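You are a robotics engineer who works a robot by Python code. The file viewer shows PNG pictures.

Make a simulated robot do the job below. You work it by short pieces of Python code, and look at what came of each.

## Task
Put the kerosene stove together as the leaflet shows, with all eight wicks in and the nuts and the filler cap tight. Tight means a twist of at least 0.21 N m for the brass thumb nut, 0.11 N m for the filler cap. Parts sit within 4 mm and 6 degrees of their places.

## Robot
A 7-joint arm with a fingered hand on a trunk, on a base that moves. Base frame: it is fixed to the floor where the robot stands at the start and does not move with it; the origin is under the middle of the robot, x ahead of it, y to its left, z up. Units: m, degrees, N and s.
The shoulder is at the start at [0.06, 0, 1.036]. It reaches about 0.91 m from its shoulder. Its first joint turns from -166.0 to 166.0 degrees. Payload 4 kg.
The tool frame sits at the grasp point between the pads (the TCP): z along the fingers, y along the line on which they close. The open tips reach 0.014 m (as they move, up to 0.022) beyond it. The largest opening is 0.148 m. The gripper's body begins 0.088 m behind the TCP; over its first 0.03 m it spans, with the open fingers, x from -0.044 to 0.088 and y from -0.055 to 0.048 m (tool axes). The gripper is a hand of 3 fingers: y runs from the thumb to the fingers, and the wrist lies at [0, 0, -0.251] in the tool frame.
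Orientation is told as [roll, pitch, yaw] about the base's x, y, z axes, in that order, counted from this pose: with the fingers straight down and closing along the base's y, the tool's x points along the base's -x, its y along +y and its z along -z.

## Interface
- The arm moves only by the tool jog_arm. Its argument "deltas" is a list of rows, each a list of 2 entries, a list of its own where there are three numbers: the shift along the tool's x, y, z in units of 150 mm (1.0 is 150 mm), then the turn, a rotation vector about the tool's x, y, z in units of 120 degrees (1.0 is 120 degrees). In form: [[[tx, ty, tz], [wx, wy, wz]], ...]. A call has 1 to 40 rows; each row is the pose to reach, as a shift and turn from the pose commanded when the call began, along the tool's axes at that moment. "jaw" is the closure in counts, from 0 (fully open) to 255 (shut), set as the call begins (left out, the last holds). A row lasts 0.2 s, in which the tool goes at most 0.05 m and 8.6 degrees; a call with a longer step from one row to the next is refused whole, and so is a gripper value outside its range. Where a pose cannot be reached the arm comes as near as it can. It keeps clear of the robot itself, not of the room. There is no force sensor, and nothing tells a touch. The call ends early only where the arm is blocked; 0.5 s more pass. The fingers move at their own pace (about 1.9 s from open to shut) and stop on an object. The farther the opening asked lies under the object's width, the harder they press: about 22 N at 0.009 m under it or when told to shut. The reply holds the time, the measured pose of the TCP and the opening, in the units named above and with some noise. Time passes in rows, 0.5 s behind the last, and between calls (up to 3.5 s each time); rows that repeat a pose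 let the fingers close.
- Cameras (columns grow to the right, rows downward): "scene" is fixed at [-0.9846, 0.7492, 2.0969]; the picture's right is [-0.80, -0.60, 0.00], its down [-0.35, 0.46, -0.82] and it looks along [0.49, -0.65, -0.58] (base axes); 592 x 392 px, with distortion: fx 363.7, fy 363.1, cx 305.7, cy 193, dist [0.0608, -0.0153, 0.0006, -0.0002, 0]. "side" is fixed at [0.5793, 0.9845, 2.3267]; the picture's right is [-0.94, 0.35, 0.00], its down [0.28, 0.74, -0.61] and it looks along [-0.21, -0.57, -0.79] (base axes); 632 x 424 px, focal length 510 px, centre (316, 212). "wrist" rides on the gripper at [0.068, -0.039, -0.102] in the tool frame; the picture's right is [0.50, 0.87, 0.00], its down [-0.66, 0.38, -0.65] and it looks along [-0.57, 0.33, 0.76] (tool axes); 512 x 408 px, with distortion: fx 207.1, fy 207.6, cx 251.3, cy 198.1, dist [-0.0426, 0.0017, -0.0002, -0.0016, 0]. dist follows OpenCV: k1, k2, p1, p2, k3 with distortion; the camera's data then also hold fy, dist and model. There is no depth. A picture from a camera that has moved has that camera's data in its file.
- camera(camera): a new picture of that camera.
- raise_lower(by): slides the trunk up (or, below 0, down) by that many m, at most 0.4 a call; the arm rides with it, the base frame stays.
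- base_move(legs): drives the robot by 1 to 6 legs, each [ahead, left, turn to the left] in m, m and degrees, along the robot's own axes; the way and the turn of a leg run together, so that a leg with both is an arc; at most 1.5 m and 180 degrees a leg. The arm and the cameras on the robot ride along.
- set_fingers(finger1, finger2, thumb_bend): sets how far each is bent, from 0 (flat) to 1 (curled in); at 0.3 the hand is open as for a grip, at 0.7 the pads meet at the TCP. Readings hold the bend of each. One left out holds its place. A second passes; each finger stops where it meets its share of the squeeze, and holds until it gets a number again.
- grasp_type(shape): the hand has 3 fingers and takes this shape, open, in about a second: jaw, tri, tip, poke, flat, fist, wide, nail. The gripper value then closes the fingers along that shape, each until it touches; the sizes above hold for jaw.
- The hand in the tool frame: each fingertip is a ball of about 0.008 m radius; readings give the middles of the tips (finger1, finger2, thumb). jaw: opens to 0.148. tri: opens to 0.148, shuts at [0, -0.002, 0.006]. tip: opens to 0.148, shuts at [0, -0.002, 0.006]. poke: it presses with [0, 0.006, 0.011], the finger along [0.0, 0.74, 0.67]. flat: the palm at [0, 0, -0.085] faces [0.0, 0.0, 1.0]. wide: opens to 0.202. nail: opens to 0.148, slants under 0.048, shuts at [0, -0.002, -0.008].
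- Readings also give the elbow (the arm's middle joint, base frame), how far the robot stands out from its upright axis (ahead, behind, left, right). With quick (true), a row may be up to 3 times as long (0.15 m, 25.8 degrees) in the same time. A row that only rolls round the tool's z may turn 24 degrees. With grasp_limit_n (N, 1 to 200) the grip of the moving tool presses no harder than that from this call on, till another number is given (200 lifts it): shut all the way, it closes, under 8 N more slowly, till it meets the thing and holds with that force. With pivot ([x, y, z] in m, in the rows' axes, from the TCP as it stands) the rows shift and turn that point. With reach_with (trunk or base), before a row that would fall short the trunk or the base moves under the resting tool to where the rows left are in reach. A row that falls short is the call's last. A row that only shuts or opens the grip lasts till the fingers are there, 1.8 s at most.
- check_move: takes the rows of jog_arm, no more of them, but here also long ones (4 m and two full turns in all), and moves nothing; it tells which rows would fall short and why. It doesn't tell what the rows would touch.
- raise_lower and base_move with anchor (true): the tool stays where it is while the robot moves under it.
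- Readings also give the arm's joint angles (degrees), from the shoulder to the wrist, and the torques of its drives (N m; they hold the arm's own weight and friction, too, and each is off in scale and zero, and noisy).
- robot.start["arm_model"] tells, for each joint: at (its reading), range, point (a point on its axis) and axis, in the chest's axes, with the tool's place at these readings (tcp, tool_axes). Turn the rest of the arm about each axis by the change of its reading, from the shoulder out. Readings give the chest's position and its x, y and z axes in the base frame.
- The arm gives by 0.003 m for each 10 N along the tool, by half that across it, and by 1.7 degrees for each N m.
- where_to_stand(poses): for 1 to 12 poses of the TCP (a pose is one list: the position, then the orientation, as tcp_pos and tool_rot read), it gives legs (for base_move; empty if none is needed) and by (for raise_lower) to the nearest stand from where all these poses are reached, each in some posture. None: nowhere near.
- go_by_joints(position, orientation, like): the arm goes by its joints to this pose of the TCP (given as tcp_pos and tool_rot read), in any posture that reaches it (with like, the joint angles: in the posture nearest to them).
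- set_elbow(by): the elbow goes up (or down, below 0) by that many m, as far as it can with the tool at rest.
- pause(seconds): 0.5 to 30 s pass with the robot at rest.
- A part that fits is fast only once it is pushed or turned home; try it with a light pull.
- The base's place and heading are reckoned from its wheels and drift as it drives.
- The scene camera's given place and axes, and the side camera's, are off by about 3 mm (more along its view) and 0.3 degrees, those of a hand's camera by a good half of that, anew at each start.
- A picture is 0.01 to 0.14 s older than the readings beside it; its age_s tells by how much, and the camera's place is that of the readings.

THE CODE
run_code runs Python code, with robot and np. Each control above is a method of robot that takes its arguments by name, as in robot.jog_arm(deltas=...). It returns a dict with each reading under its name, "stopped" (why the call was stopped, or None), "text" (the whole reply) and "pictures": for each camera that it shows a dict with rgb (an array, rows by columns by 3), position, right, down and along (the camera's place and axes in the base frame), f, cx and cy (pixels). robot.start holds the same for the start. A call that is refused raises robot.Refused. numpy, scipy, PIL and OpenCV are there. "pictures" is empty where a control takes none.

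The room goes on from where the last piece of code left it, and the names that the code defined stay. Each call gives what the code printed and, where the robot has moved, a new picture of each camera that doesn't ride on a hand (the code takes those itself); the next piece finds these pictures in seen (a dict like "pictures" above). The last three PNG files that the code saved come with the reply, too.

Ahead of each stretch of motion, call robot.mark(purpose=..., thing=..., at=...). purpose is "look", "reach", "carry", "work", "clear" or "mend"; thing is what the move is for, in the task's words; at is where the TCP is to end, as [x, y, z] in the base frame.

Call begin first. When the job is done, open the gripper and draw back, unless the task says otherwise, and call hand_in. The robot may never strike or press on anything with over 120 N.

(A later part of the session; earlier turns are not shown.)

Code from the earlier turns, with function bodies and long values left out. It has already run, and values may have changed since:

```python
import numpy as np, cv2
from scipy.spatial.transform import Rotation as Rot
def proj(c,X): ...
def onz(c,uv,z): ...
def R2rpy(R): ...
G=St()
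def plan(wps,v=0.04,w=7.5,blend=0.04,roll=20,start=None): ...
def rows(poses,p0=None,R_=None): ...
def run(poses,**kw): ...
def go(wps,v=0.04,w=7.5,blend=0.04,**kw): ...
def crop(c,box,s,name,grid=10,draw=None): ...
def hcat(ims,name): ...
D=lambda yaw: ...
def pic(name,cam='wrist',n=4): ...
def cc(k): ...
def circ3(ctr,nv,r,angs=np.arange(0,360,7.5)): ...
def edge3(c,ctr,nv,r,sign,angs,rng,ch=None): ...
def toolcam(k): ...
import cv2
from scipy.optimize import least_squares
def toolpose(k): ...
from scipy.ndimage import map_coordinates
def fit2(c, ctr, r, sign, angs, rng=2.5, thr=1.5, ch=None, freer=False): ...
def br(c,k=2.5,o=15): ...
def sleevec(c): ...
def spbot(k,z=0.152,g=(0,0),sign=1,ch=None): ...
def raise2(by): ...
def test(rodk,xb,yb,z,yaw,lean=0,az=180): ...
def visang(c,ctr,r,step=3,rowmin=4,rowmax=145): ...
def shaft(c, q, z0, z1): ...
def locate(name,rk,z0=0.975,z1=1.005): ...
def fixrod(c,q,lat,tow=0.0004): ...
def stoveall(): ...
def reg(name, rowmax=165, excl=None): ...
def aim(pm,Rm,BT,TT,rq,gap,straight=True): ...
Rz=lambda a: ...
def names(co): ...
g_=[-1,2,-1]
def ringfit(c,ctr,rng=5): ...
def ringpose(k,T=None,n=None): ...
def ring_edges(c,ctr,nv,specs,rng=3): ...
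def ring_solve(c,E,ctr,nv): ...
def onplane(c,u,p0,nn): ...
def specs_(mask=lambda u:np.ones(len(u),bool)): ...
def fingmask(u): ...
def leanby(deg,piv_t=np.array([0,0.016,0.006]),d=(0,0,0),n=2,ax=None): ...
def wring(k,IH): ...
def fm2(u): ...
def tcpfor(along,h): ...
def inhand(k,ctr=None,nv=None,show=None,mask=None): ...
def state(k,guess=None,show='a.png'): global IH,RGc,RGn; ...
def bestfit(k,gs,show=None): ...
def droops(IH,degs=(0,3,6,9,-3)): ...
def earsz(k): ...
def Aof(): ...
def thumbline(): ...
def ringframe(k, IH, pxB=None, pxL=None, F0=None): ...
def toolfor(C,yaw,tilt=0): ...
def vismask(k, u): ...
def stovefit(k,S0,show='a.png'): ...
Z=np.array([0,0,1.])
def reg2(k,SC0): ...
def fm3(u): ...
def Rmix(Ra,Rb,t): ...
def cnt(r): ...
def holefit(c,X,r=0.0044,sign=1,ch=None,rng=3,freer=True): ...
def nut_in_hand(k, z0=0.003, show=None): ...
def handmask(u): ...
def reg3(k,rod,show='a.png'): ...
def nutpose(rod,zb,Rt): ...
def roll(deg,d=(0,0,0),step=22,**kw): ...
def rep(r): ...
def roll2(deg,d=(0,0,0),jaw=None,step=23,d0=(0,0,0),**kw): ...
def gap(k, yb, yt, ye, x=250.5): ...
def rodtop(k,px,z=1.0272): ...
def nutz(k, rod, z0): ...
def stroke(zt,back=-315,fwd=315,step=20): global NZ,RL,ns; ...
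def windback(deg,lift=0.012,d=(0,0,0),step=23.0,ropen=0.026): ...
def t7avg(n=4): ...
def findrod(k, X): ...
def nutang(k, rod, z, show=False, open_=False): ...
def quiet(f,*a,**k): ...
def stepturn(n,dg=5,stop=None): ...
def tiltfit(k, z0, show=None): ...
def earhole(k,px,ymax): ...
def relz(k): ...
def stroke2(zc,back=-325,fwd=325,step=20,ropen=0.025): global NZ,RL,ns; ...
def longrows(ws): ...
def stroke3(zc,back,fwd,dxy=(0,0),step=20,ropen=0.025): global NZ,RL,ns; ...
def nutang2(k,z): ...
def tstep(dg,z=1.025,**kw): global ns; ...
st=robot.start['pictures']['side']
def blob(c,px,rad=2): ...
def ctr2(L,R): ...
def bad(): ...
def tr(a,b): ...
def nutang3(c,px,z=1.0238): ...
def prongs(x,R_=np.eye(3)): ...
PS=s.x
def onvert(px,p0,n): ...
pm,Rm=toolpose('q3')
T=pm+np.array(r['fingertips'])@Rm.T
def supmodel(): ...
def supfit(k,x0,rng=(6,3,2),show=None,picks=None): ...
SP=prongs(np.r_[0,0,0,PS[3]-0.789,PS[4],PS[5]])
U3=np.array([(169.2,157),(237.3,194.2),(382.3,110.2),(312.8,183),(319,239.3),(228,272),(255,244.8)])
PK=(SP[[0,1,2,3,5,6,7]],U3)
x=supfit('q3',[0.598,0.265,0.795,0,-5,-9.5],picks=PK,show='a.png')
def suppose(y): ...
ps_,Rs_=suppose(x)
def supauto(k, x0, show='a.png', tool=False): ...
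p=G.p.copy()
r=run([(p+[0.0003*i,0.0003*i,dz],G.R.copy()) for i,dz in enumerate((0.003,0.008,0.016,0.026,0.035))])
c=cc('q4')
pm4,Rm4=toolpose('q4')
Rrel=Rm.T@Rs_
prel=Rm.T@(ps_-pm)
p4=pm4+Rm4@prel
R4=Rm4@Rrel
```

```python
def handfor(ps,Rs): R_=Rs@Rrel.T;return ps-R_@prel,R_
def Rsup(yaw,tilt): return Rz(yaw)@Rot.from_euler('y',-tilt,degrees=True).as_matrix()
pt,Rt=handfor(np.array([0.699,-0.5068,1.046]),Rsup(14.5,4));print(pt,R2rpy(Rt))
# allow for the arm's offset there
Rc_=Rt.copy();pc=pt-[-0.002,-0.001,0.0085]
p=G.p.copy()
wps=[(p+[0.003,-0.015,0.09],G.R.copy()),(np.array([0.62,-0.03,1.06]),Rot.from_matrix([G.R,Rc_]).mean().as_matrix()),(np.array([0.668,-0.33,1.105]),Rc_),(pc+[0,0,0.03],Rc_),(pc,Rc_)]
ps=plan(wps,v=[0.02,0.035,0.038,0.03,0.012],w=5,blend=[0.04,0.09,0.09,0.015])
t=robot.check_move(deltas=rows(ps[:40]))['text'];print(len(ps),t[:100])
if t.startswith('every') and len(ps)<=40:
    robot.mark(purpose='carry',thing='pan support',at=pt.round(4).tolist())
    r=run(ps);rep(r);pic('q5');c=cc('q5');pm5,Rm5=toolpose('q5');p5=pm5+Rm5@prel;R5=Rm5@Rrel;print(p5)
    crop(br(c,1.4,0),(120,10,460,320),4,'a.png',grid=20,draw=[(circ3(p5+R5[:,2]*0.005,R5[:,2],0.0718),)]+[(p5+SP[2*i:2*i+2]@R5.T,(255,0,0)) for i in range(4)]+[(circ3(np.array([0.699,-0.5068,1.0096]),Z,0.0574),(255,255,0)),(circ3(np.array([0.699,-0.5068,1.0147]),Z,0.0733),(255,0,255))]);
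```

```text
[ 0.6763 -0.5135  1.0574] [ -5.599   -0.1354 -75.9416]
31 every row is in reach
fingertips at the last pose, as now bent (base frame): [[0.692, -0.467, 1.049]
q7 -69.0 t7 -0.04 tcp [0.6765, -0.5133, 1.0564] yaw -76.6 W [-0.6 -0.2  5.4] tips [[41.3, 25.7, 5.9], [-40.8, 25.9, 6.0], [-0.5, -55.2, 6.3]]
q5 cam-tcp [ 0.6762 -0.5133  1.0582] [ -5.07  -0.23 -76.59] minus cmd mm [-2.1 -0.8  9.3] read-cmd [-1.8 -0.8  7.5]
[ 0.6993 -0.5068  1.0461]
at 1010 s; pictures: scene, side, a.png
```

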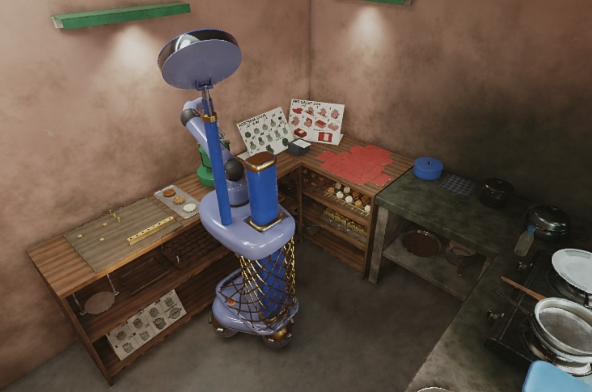

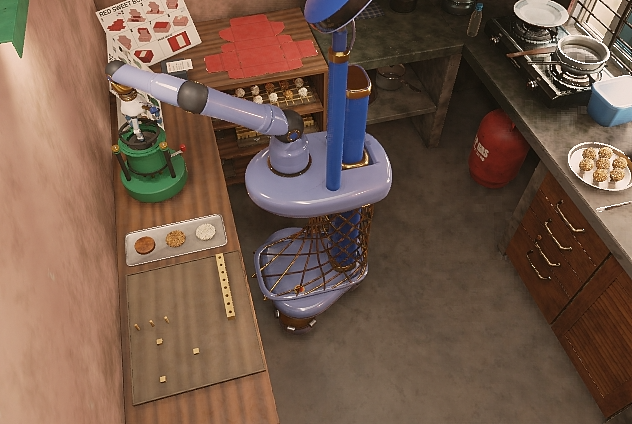

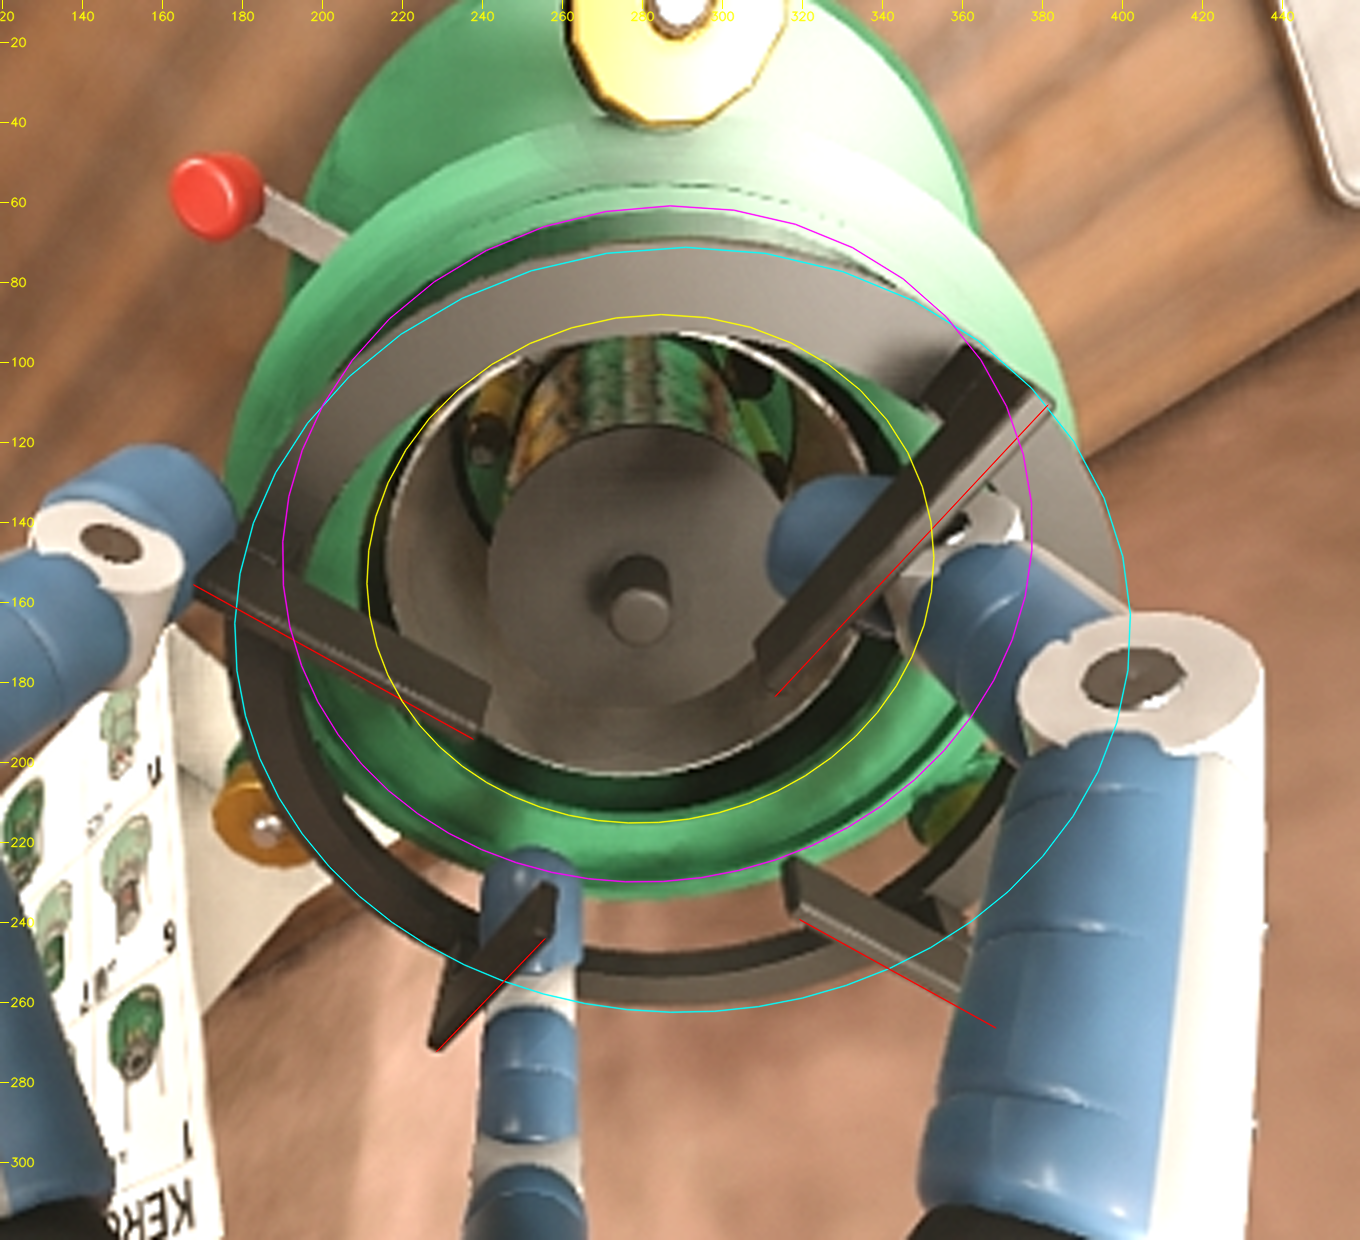

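```python
def supfit2(k,x0,free_r=False,ro=0.072,ri=0.0612,th=0.005,mask=None,rngs=(3.5,2,1.5),prior=None,show=None):
    c=cc(k);x=np.r_[x0,ro,ri,th].astype(float);im=c['rgb'].astype(float)
    A_=np.arange(0,360,2.);rel=(A_+45)%90-45;A_=A_[np.abs(rel)>9]
    def pts(y,kind,a):
        p,R_=suppose(y);e=np.c_[np.cos(np.radians(a)),np.sin(np.radians(a)),np.zeros(len(a))];cl=(c['position']-p)@R_
        r_=y[6] if kind=='o' else y[7];out=(e@cl)>r_   # camera outside this face
        z=np.where(out,0,y[8]) if kind=='o' else np.where(out,y[8],0)
        return p+(e*r_+np.c_[0*z,0*z,z])@R_.T,e@R_.T
    for rg in rngs:
        obs=[]
        for kind in 'oi':
            P,E=pts(x,kind,A_);u=proj(c,P);nn=proj(c,P+E*0.001)-u;tg=proj(c,pts(x,kind,A_+0.3)[0])-u;n2=np.c_[tg[:,1],-tg[:,0]];n2/=np.linalg.norm(n2,axis=1)[:,None];n2*=np.sign((n2*nn).sum(1))[:,None]
            t=np.arange(-rg,rg+.01,.1);Q=u[:,None]+t[None,:,None]*n2[:,None]
            V=np.stack([map_coordinates(im[...,j],[Q[...,1],Q[...,0]],order=3) for j in range(3)],-1);g=np.linalg.norm(np.gradient(V,axis=1),axis=2)*10
            kk_=g.argmax(1);ok=(g.max(1)>14)&(kk_>0)&(kk_<len(t)-1)
            if mask is not None: ok&=mask(u)
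            obs.append((kind,A_[ok],Q[np.arange(len(A_)),kk_][ok],n2[ok]))
        def f(y):
            o=[((proj(c,pts(y,kd,a)[0])-q)*n).sum(1)/0.3 for kd,a,q,n in obs]
            o.append((y[6:]-[ro,ri,th])/(0.002 if free_r else 1e-6));o.append([(y[5]-x0[5])/0.01])
            if prior is not None: o.append((y[2:5]-np.array(x0[2:5]))/prior)
            return np.concatenate(o)
        s=least_squares(f,x,loss='cauchy',x_scale=[1e-3]*3+[1]*3+[1e-3]*3);x=s.x
    print(k,x[:3].round(4),'tilt',x[3:5].round(2),'r',x[6:].round(4),'n',[len(o[1]) for o in obs],'res',np.median(np.abs(s.fun)).round(2))
    return x
fm=lambda u:~(((u[:,0]>355)&(u[:,1]>160))|((u[:,0]>236)&(u[:,0]<268)&(u[:,1]>218))|((u[:,0]<184)&(u[:,1]<165)&(u[:,1]>118)))
a=supfit2('q1',[0.598,0.2651,0.789,0,0,-9.5],free_r=True,prior=np.array([1e-4,0.2,0.2]),mask=lambda u:u[:,0]<335)
b=supfit2('q2',[0.598,0.2651,0.789,0,0,-9.5],free_r=True,prior=np.array([1e-4,0.2,0.2]),mask=lambda u:~(((u[:,0]>336)&(u[:,1]>110))|((u[:,0]>236)&(u[:,0]<268)&(u[:,1]>228))))
ro,ri,th=(a[6:]+b[6:])/2
def toX(p,R_):
    yw=np.degrees(np.arctan2(R_[1,0],R_[0,0]));v=np.degrees(Rot.from_matrix(R_@Rz(-yw)).as_rotvec());return np.r_[p,v[:2],yw]
x4=supfit2('q4',toX(p4,R4),ro=ro,ri=ri,th=th,mask=fm)
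x5=supfit2('q5',toX(p5,R5),ro=ro,ri=ri,th=th,mask=fm);print(toX(p5,R5))
for k_,x_ in (('q4',x4),('q5',x5)):
    pm_,Rm_=toolpose(k_);p_,R_=suppose(x_);print(Rm_.T@(p_-pm_),Rm_.T@R_[:,2])
c=cc('q5');A_=np.arange(0,360,2.);C0=np.array([0.699,-0.5068,1.0096])
u=proj(c,circ3(C0,Z,0.0574,A_));v=((u[:,0]<225)&(u[:,1]>118)&(u[:,1]<160))|((u[:,1]>198)&(u[:,0]>243)&(u[:,0]<335))|((u[:,0]>325)&(u[:,1]<124)&(u[:,1]>108))|((u[:,0]>335)&(u[:,1]>176))
s=fit2(c,C0,0.0574,1,A_[v],rng=4,thr=4,ch=g_,freer=True);print('ring inner',s[:4]);s=fit2(c,C0,0.0574,1,A_[v],rng=4,thr=4,ch=g_);print('ring inner',s[:4])
S1=np.r_[C0[:2],0.9962];u=proj(c,circ3(S1,Z,0.0527,A_));v=((u[:,0]<250)&(u[:,1]<160)&(u[:,1]>100))|((u[:,1]>195)&(u[:,0]>243))|((u[:,0]>290)&(u[:,1]<124))
s=fit2(c,S1,0.0527,'ridge',A_[v],rng=4,thr=8,freer=True);print('sleeve',s[:4])
crop(br(c,1.4,0),(170,40,400,130),8,'a.png',grid=10);crop(br(c,1.8,0),(170,170,400,270),8,'b.png',grid=10);
```

```text
q1 [0.5978 0.2656 0.789 ] tilt [0.54 0.28] r [0.0712 0.062  0.0081] n [84, 124] res 0.42
q2 [0.5983 0.2653 0.789 ] tilt [0.06 0.1 ] r [0.0717 0.0618 0.007 ] n [78, 87] res 0.33
q4 [0.6049 0.2651 0.8344] tilt [-0.68 -5.93] r [0.0715 0.0619 0.0075] n [106, 76] res 0.51
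q5 [ 0.6981 -0.5069  1.0444] tilt [ 0.56 -2.77] r [0.0715 0.0619 0.0075] n [103, 83] res 0.63
[ 0.6993 -0.5068  1.0461  1.0576 -4.4418 13.8523]
[0.0012 0.0236 0.0106] [ 0.0019 -0.1446 -0.9895]
[0.0013 0.0237 0.0109] [-0.0012 -0.1366 -0.9906]
ring inner (array([ 0.6963, -0.5071,  1.0096]), np.float64(0.05624915089289723), 81, np.float64(0.27))
ring inner (array([ 0.6962, -0.5056,  1.0096]), np.float64(0.05739999319538844), 72, np.float64(0.4))
sleeve (array([ 0.6971, -0.5087,  0.9962]), np.float64(0.05278492812995788), 94, np.float64(0.11))
at 1010 s; pictures: a.png, b.png
```

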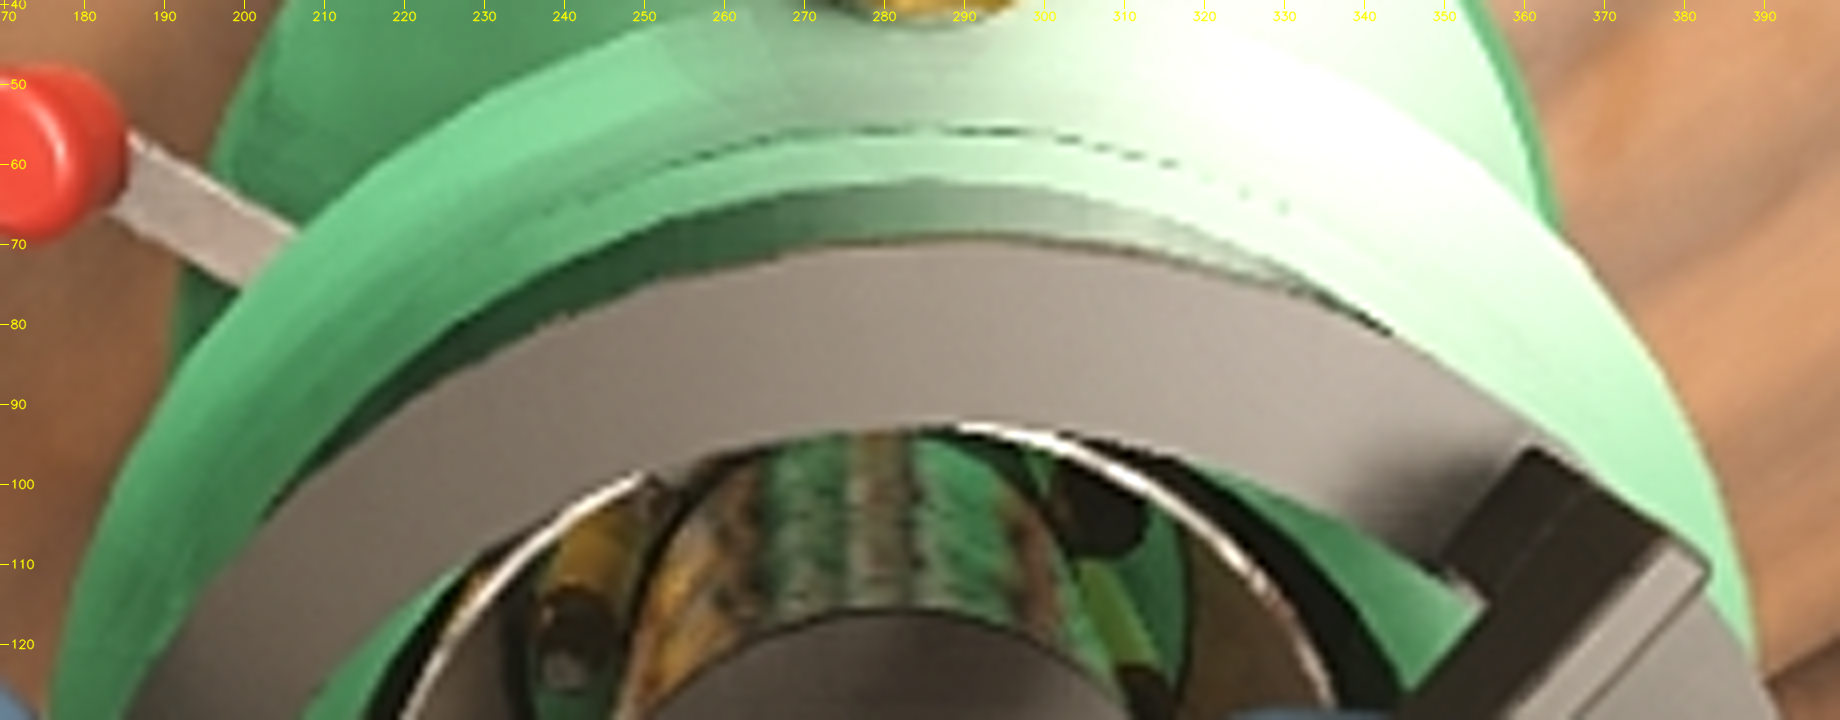

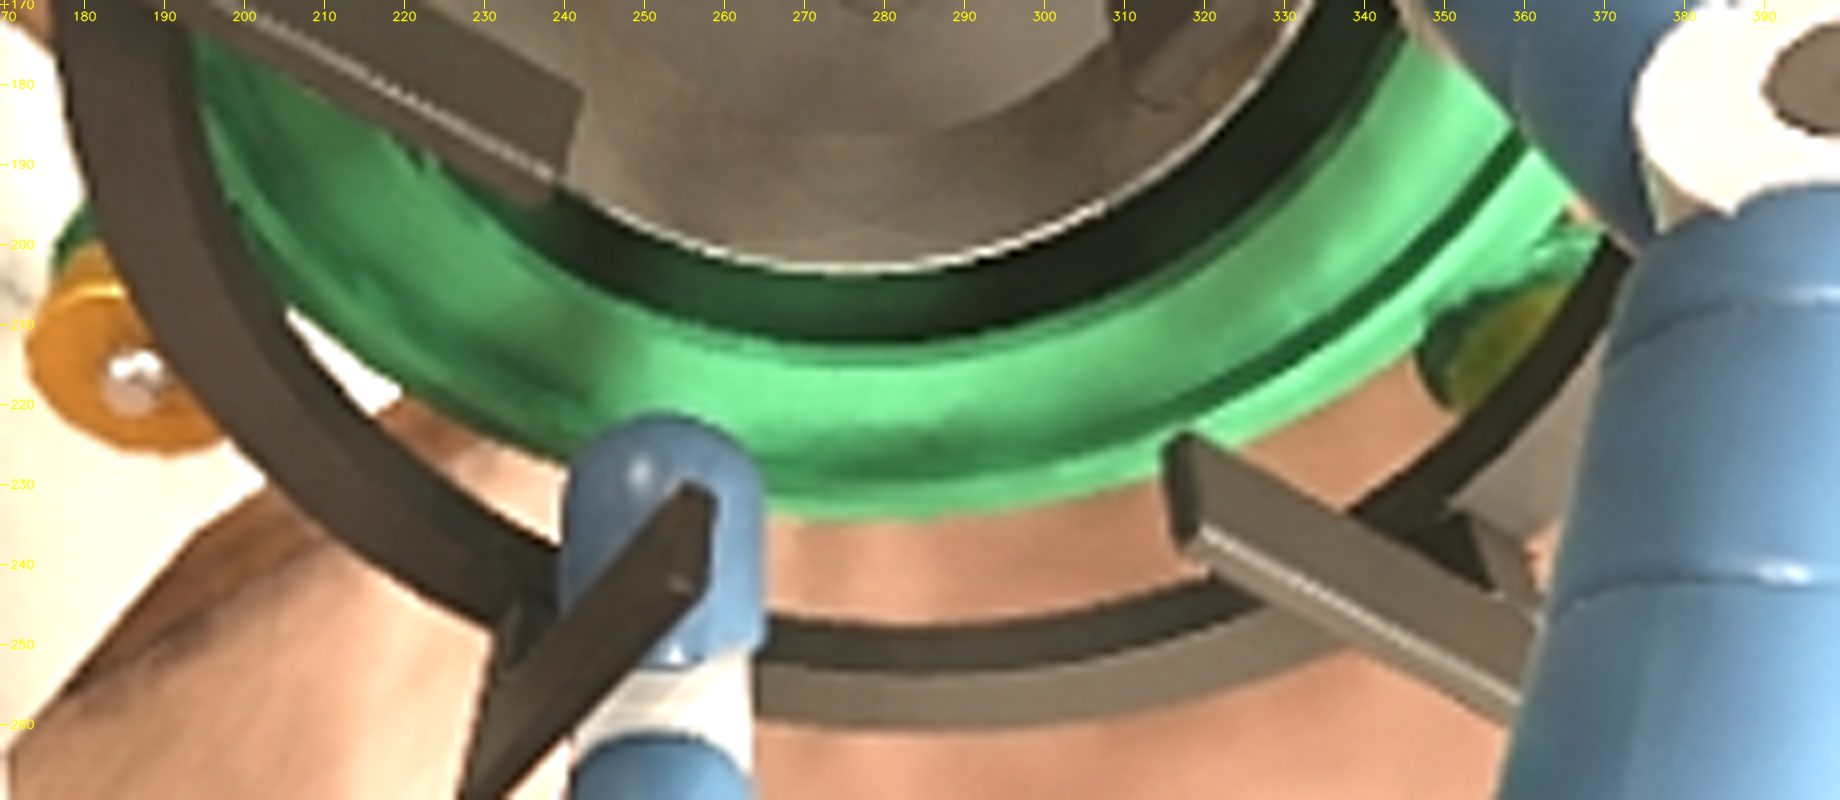

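```python
def lipfit(k,C0,masks,show=None,rng=2.5):
    c=cc(k);A_=np.arange(0,360,1.5);ctr=np.r_[C0[:2],1.0147];r_=0.0735
    for rg in (rng,1.5):
        u=proj(c,circ3(ctr,Z,r_,A_));v=masks(u);q,g=edge3(c,ctr,Z,r_,1,A_[v],rg,[0,1,0]);q=q[g>6];P=np.atleast_2d(onz(c,q,1.0147))[:,:2]
        s=least_squares(lambda y:(np.linalg.norm(P-y[:2],axis=1)-y[2])/2e-4,np.r_[ctr[:2],r_],loss='cauchy',x_scale=1e-3);ctr[:2]=s.x[:2];r_=s.x[2]
    print(k,'lip centre',ctr[:2].round(4),'r',round(r_,4),len(P),np.median(np.abs(s.fun)).round(2))
    if show: crop(br(c,1.5,0),(160,40,410,270),5,show,grid=20,draw=[(circ3(ctr,Z,r_),(255,0,255))])
    return ctr,r_
LC,lr=lipfit('q5',np.array([0.6968,-0.5075]),lambda u:((u[:,1]<103)&(u[:,0]<332))|((u[:,1]>186)&(u[:,0]>268)&(u[:,0]<358))|((u[:,1]>196)&(u[:,0]<238)),show='a.png')
p_,R_=suppose(x5);print('support centre',p_,'offset to lip',((LC-p_)[:2]*1e3).round(1))
print('nut R',onz(c,(186,217.8),1.0272),'nut L',onz(c,(289.5,11),1.0272),'knob',onz(c,(279,163.5),1.0065))
```

```text
q5 lip centre [ 0.6979 -0.5085] r 0.0732 114 0.39
support centre [ 0.6981 -0.5069  1.0444] offset to lip [-0.2 -1.6]
nut R [ 0.6727 -0.6011  1.0272] nut L [ 0.6306 -0.4399  1.0272] knob [ 0.6991 -0.5079  1.0065]
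at 1010 s; pictures: a.png
```

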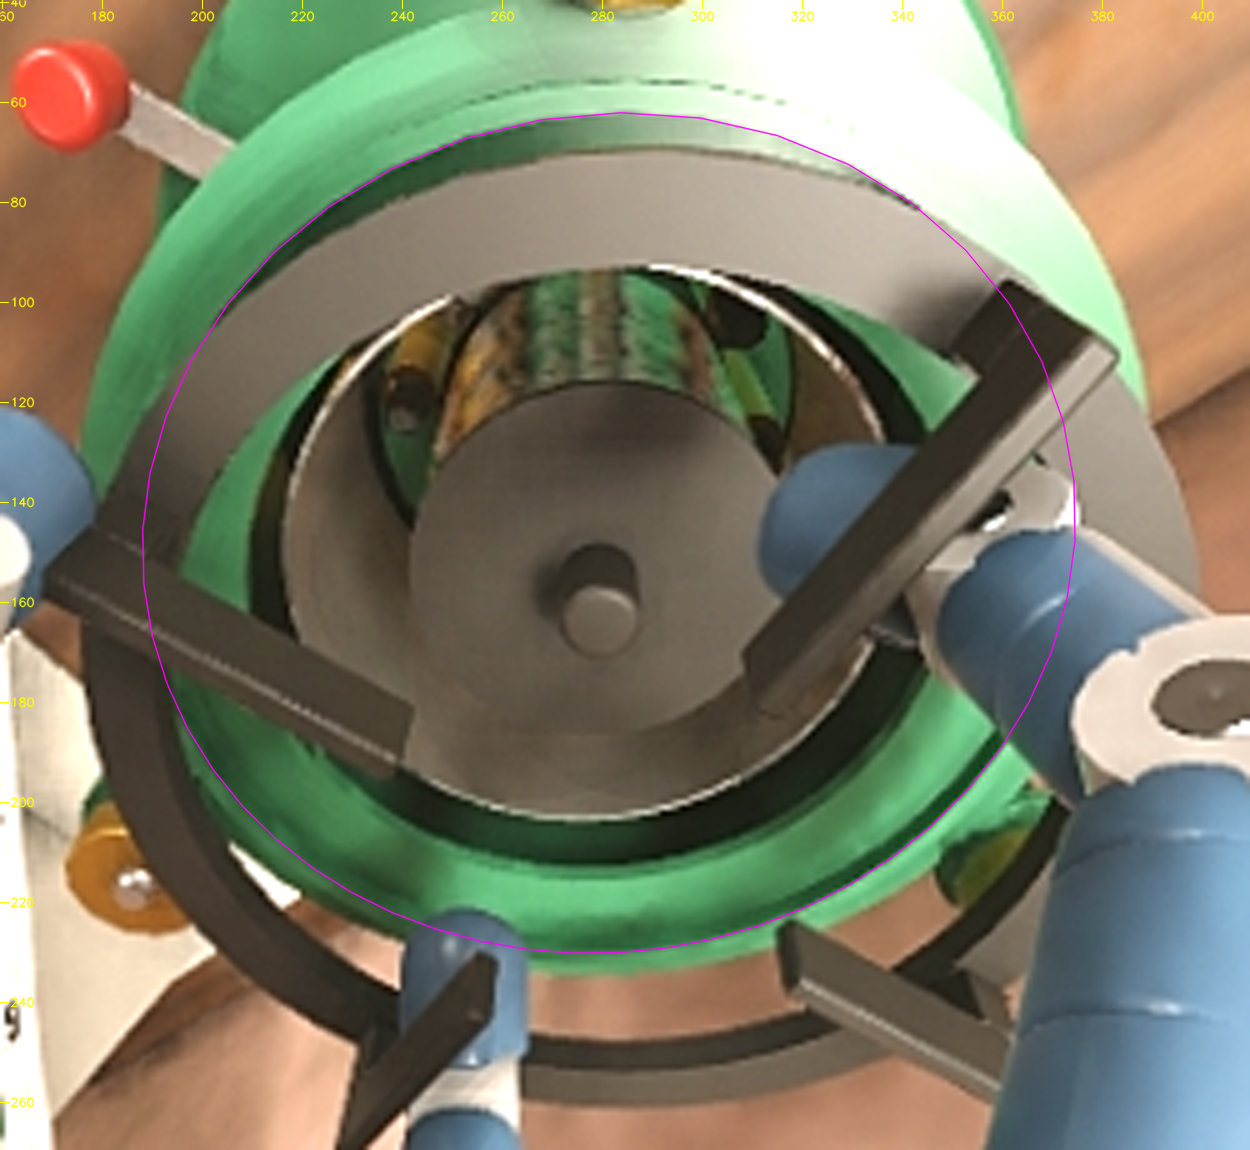

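```python
prel=Rm5.T@(suppose(x5)[0]-pm5);Rrel=Rm5.T@suppose(x5)[1]
d=np.r_[(LC-p_)[:2],1.0205-p_[2]]
Q=Rz(0.7);Rn=Q@G.R;dp=d-(Q-np.eye(3))@(p_-pm5)
robot.mark(purpose='carry',thing='pan support',at=(pm5+dp).round(4).tolist())
r=run([(G.p+dp*[1,1,f],Rn) for f in (0.35,0.75,1.0)]);rep(r);pic('q6');pm6,Rm6=toolpose('q6')
x6=supfit2('q6',toX(pm6+Rm6@prel,Rm6@Rrel),ro=ro,ri=ri,th=th,mask=fm,prior=np.array([0.0007,0.7,0.7]),rngs=(2,1.5));print(toX(pm6+Rm6@prel,Rm6@Rrel).round(4))
c=cc('q6');p_,R_=suppose(x6)
crop(br(c,1.5,0),(150,40,430,290),5,'a.png',grid=20,draw=[(circ3(LC,Z,0.0732),(255,0,255))]);
A_=np.arange(0,360,2.);S1=np.r_[LC[:2],0.9962];u=proj(c,circ3(S1,Z,0.0527,A_));v=~((u[:,0]>305)&(u[:,1]>122)&(u[:,1]<200))&~((u[:,0]<245)&(u[:,1]>160)&(u[:,1]<200))&~((u[:,0]>236)&(u[:,0]<268)&(u[:,1]>218))
s=fit2(c,S1,0.0527,'ridge',A_[v],rng=4,thr=8,freer=True);print('sleeve',s[:4],'-> lip',s[0][:2]+[0.0008,0.0002],'support',p_)
```

```text
q7 -70.6 t7 -0.06 tcp [0.6781, -0.5157, 1.0329] yaw -75.8 W [-0.9  0.   4.7] tips [[41.3, 25.7, 5.9], [-40.8, 25.9, 6.0], [-0.5, -55.2, 6.3]]
q6 cam-tcp [ 0.6776 -0.5152  1.0346] [ -4.71  -0.08 -75.86] minus cmd mm [-0.6 -0.8  9.6] read-cmd [-0.1 -1.3  7.9]
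q6 [ 0.6995 -0.5088  1.0211] tilt [ 1.12 -3.  ] r [0.0715 0.0619 0.0075] n [97, 52] res 0.68
[ 0.6996 -0.5087  1.021   0.7962 -3.046  14.6121]
sleeve (array([ 0.6983, -0.5083,  0.9962]), np.float64(0.05276477843176144), 118, np.float64(0.11)) -> lip [ 0.6991 -0.5081] support [ 0.6995 -0.5088  1.0211]
at 1011 s; pictures: scene, side, a.png
```

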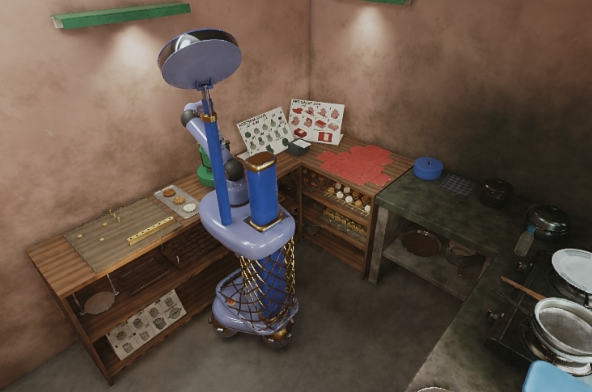

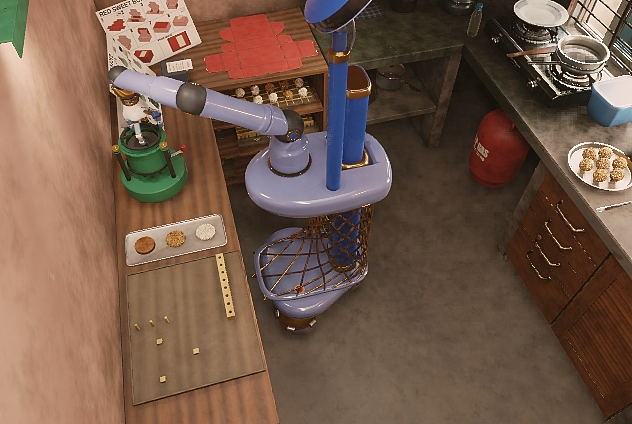

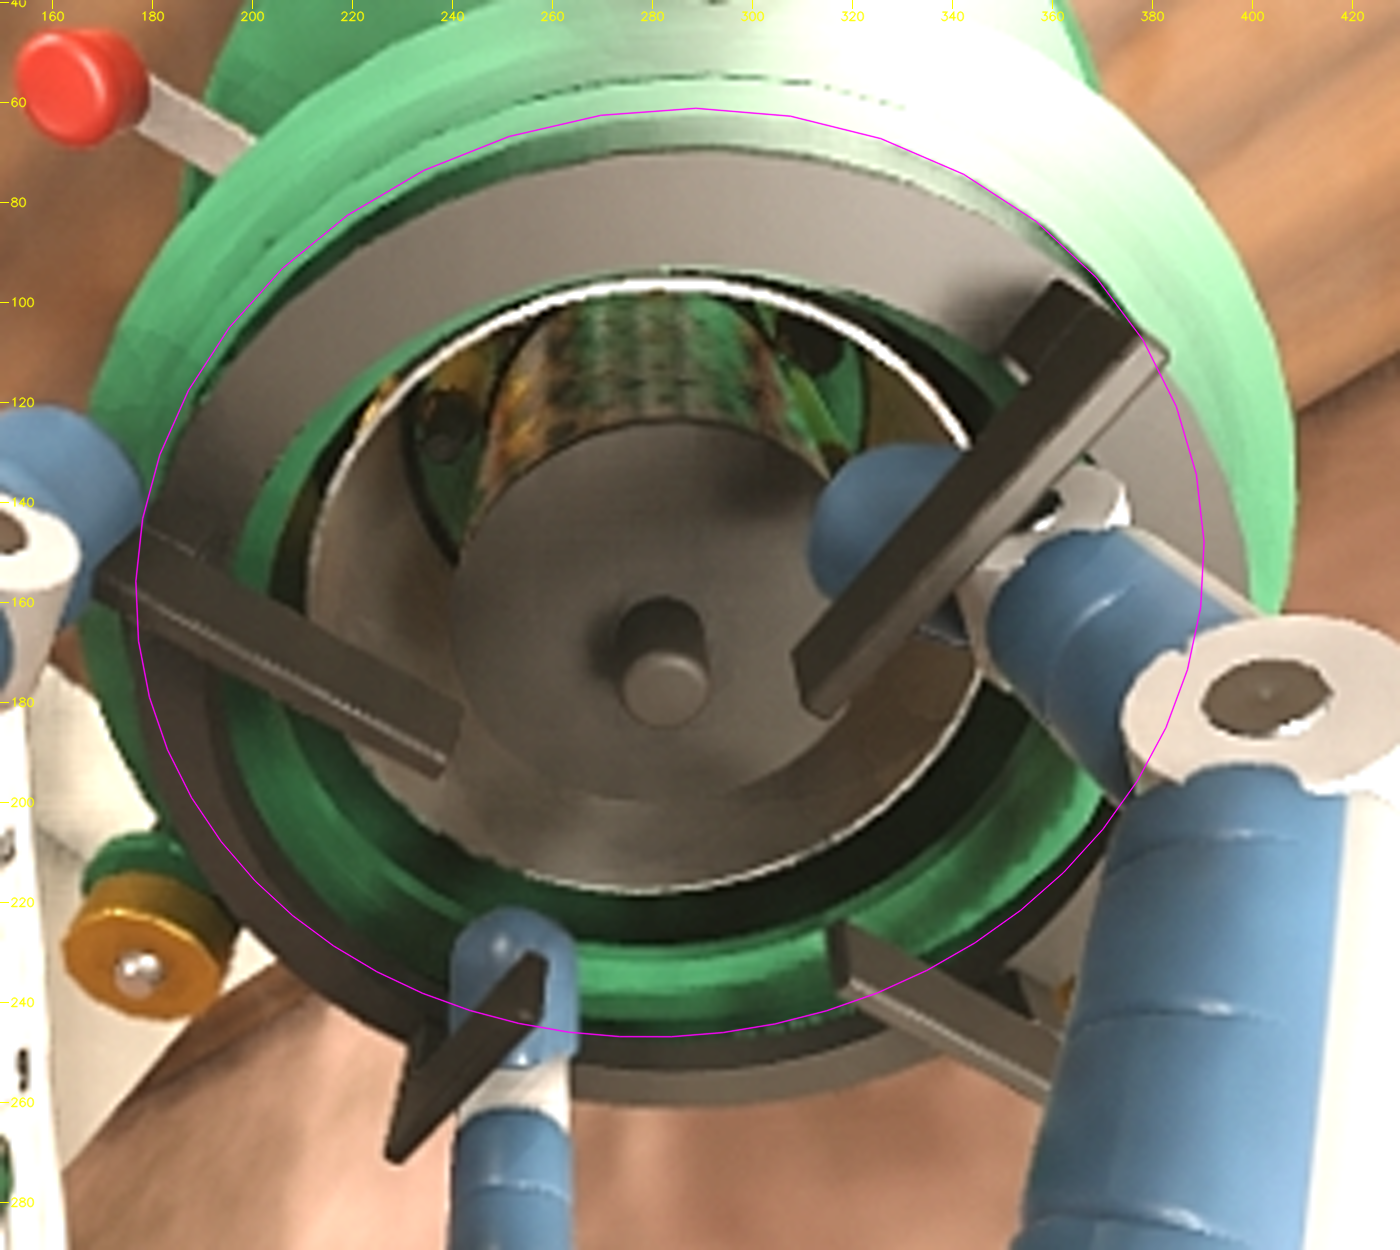

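```python
ax=Rz(14.6)@np.array([0,1.,0])
def about(Q,ctr,d): return G.p+d+(Q-np.eye(3))@(pm6-ctr),Q@G.R
ps=[about(Rot.from_rotvec(ax*np.radians(a_)).as_matrix(),p_,np.array([-0.0007,0.0009,dz])) for a_,dz in ((0.5,-0.0015),(1.0,-0.0045),(1.6,-0.0075),(2.0,-0.0105))]
robot.mark(purpose='carry',thing='pan support',at=[0.677,-0.5143,1.024])
r=run(ps);rep(r);pic('q7');pm7,Rm7=toolpose('q7')
x7=supfit2('q7',toX(pm7+Rm7@prel,Rm7@Rrel),ro=ro,ri=ri,th=th,mask=fm,prior=np.array([0.001,1,1]),rngs=(2,1.5));print(toX(pm7+Rm7@prel,Rm7@Rrel).round(4))
c=cc('q7');p7,R7=pm7+Rm7@prel,Rm7@Rrel
crop(br(c,1.5,0),(150,40,430,290),5,'a.png',grid=20,draw=[(p7+SP[2*i:2*i+2]@R7.T+[0,0,0.0017],(255,0,0)) for i in range(4)]);
S1=np.r_[LC[:2],0.9962];u=proj(c,circ3(S1,Z,0.0527,A_));v=~((u[:,0]>305)&(u[:,1]>122)&(u[:,1]<200))&~((u[:,0]<245)&(u[:,1]>160)&(u[:,1]<200))&~((u[:,0]>236)&(u[:,0]<268)&(u[:,1]>218))
s=fit2(c,S1,0.0527,'ridge',A_[v],rng=4,thr=8,freer=True);print('sleeve',s[:4],'-> lip',s[0][:2]+[0.0008,0.0002])
```

```text
q7 -70.0 t7 -0.09 tcp [0.6771, -0.5148, 1.0236] yaw -75.8 W [-0.9  0.3  3.7] tips [[40.0, 25.2, 5.3], [-40.8, 25.9, 6.0], [-0.2, -53.5, 6.2]]
q7 cam-tcp [ 0.6771 -0.5139  1.0245] [ -6.79  -0.12 -75.91] minus cmd mm [-0.8 -0.5  9.1] read-cmd [-0.8 -1.4  8.3]
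q7 [ 0.698  -0.5075  1.0116] tilt [ 1.21 -1.34] r [0.0715 0.0619 0.0075] n [92, 56] res 1.06
[ 0.6984 -0.5077  1.0105  0.24   -1.135  14.5879]
sleeve (array([ 0.6972, -0.5087,  0.9962]), np.float64(0.052667384960498546), 109, np.float64(0.12)) -> lip [ 0.698  -0.5085]
at 1012 s; pictures: scene, side, a.png
```

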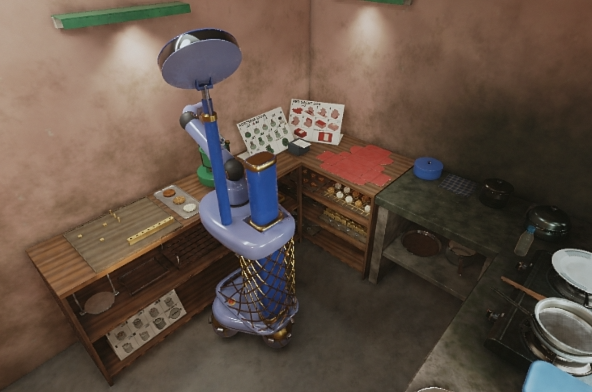

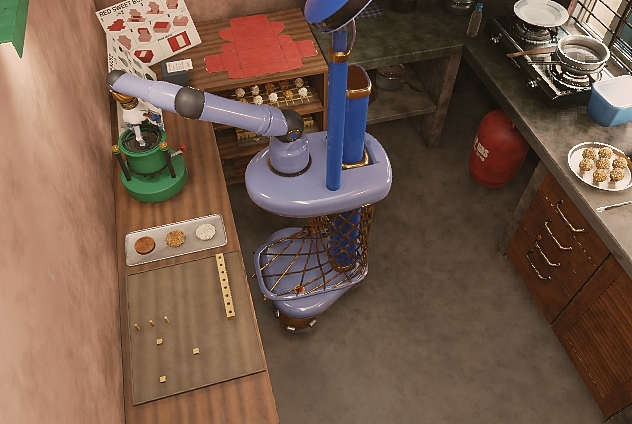

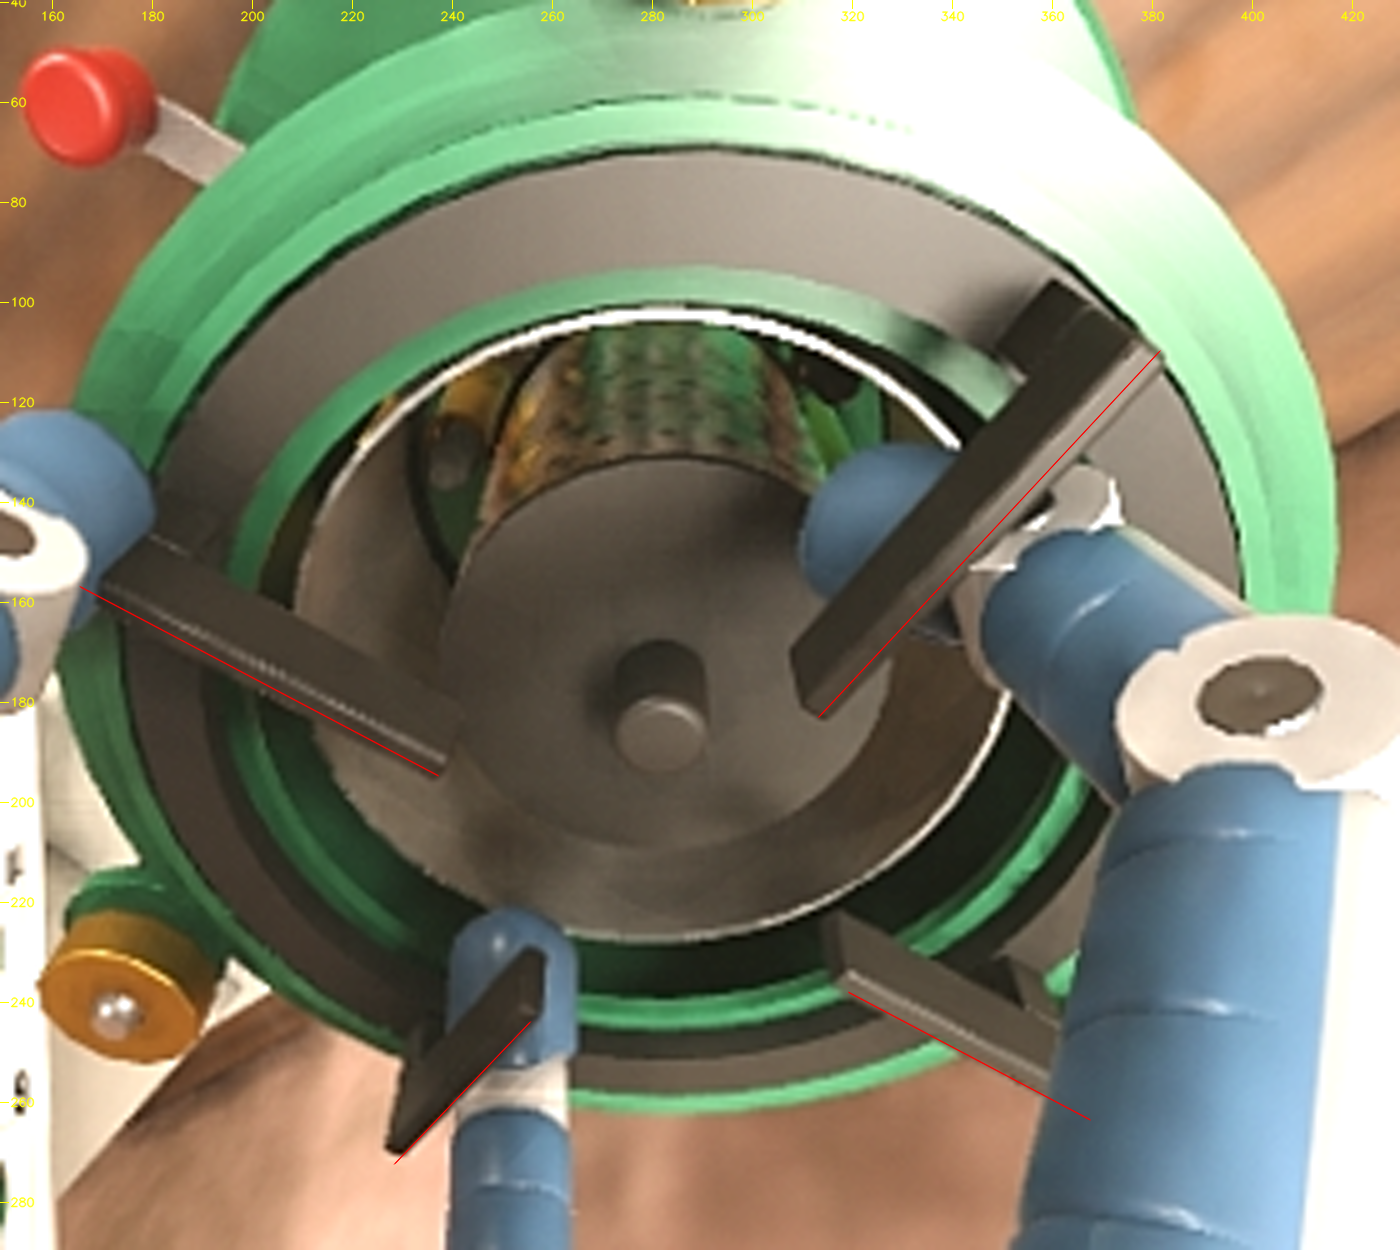

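```python
ex=Rz(14.6)@np.array([1.,0,0]);p=G.p.copy();R_=G.R.copy()
robot.mark(purpose='clear',thing='pan support',at=[0.680,-0.5135,1.10])
r=run([(p,R_),(p+ex*0.003+[0,0,0.003],R_),(p+ex*0.0043+[0,0,0.010],R_)],jaw=cnt(0.0595));rep(r);pic('q8')
c=cc('q8');pm8,Rm8=toolpose('q8');T=pm8+np.array(r['fingertips'])@Rm8.T;print('tips in support frame',((T-np.r_[0.698,-0.508,1.0096])@Rz(14.6)*1e3).round(1))
P0_=np.r_[0.698,-0.508,1.0096];R0_=Rz(14.6)
crop(br(c,1.5,0),(130,40,430,290),5,'a.png',grid=20,draw=[(P0_+SP[2*i:2*i+2]@R0_.T+[0,0,0.001],(255,0,0)) for i in range(4)]);
```

```text
q7 -69.3 t7 -0.08 tcp [0.6806, -0.5132, 1.0336] yaw -75.7 W [-0.6 -0.   3.1] tips [[52.8, 30.1, 5.9], [-51.1, 29.9, 6.2], [-0.1, -60.0, 6.0]]
q8 cam-tcp [ 0.6818 -0.5139  1.0346] [ -6.73  -0.17 -75.86] minus cmd mm [-0.3 -1.6  9.3] read-cmd [-1.5 -0.9  8.3]
tips in support frame [[ 11.9  51.4  15.1]
 [ 11.  -52.4  15. ]
 [-77.9  -0.8  25.5]]
at 1014 s; pictures: scene, side, a.png
```

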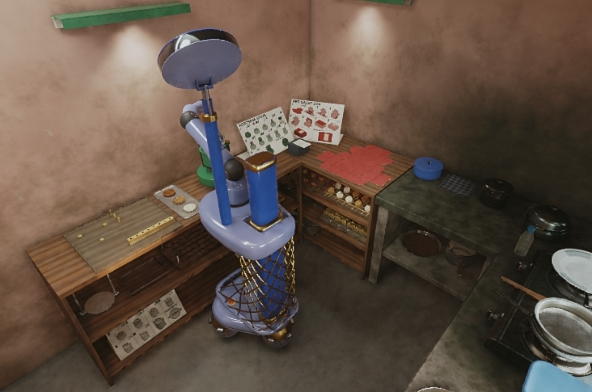

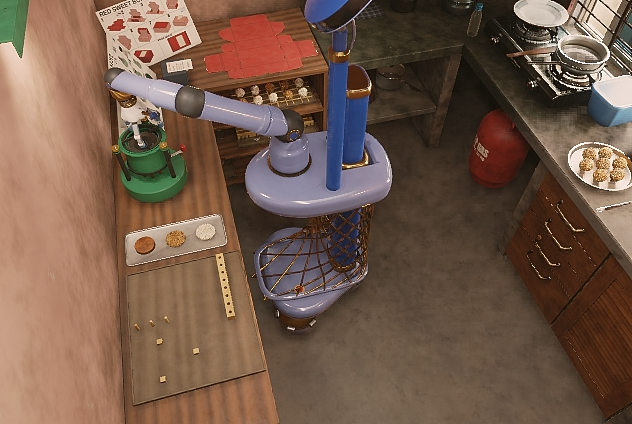

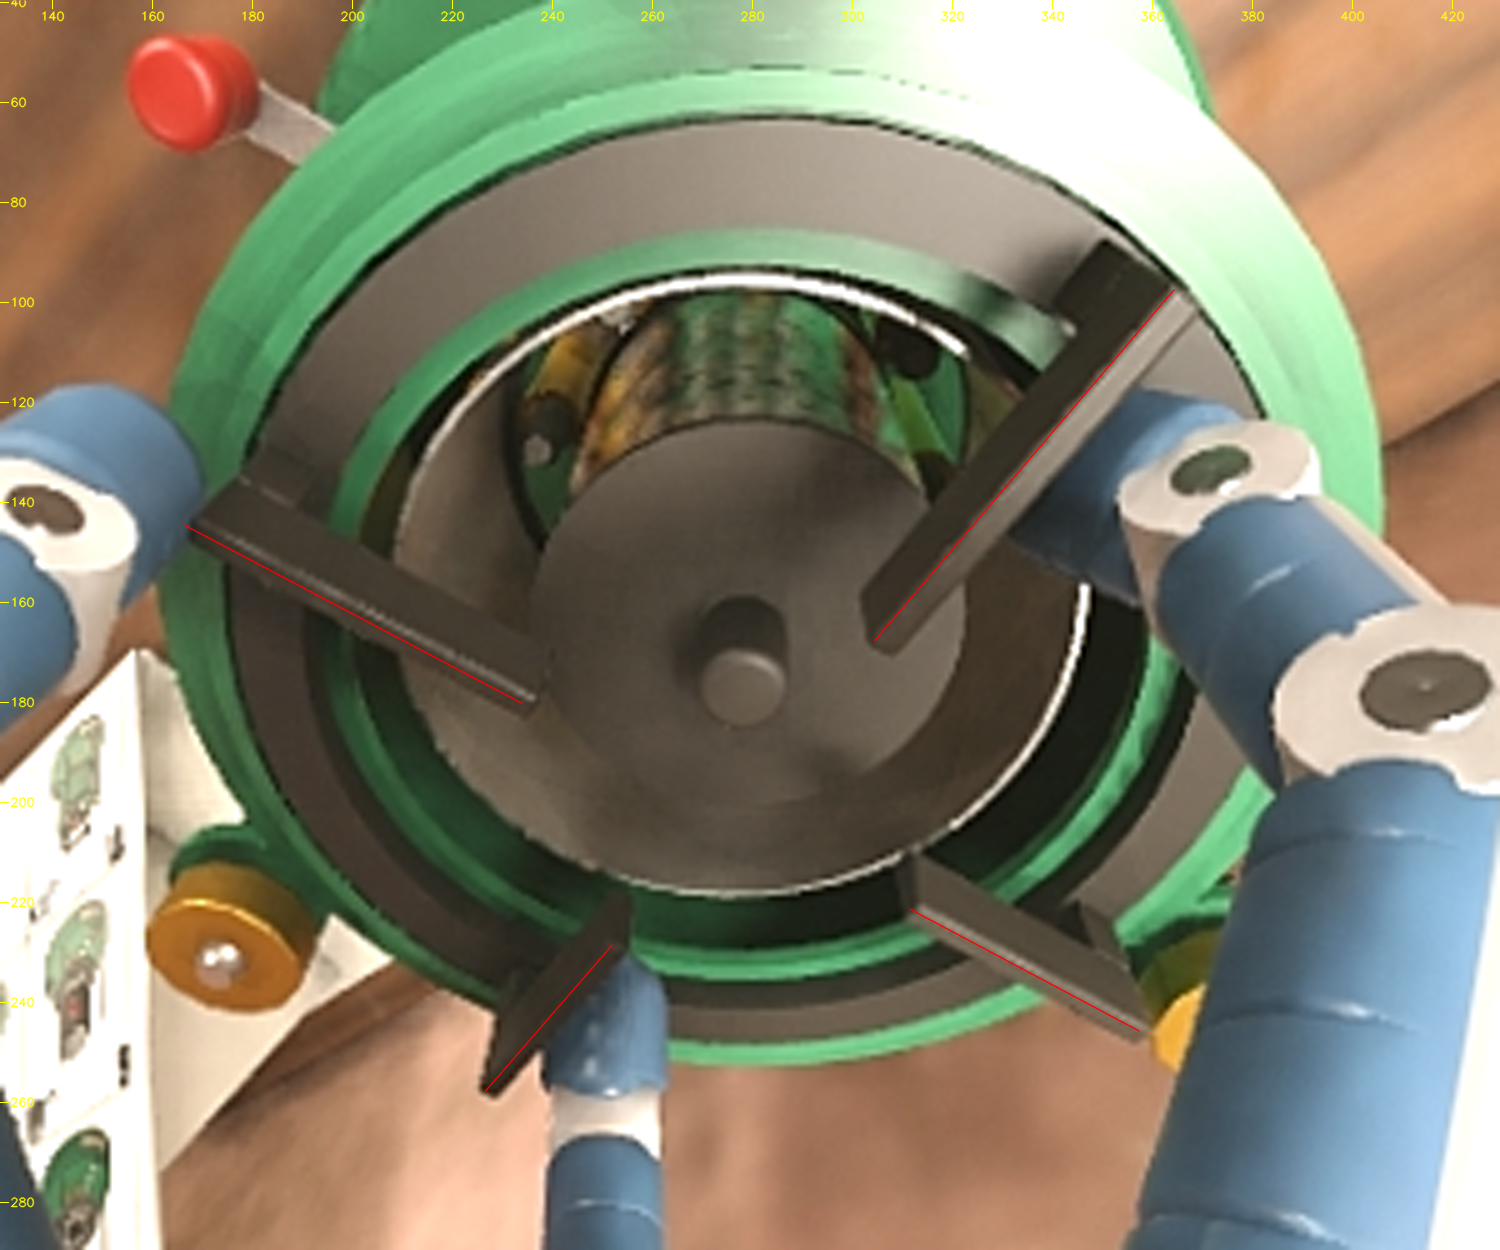

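```python
p=G.p.copy();R_=G.R.copy()
robot.mark(purpose='clear',thing='pan support',at=[0.60,-0.44,1.17])
r=go([(p+[0,0,0.05]-ex*0.0005,R_),(np.array([0.602,-0.44,1.16]),D(-75))],v=[0.013,0.035],blend=0.012,jaw=cnt(0.066));rep(r);pic('q9',n=8)
c=cc('q9');crop(br(c,1.3,0),(150,20,400,260),6,'a.png',grid=20)
pic('sd2','side',n=8);pic('sc2','scene',n=8)
hcat([crop(br(st,1.1,0),(90,90,290,424),4,None,grid=20),crop(br(G.pics['sd2'],1.1,0),(90,90,290,424),4,None,grid=20)],'b.png')
```

```text
q7 -69.0 t7 -0.05 tcp [0.5989, -0.4411, 1.169] yaw -75.1 W [ 0.4 -0.2 -1.2] tips [[57.6, 32.9, 6.5], [-57.2, 33.0, 6.1], [0.0, -66.2, 5.6]]
q9 cam-tcp [ 0.5991 -0.4415  1.1681] [  0.65  -0.11 -75.25] minus cmd mm [-2.9 -1.5  8.1] read-cmd [-3.1 -1.1  9. ]
at 1017 s; pictures: scene, side, a.png, b.png
```

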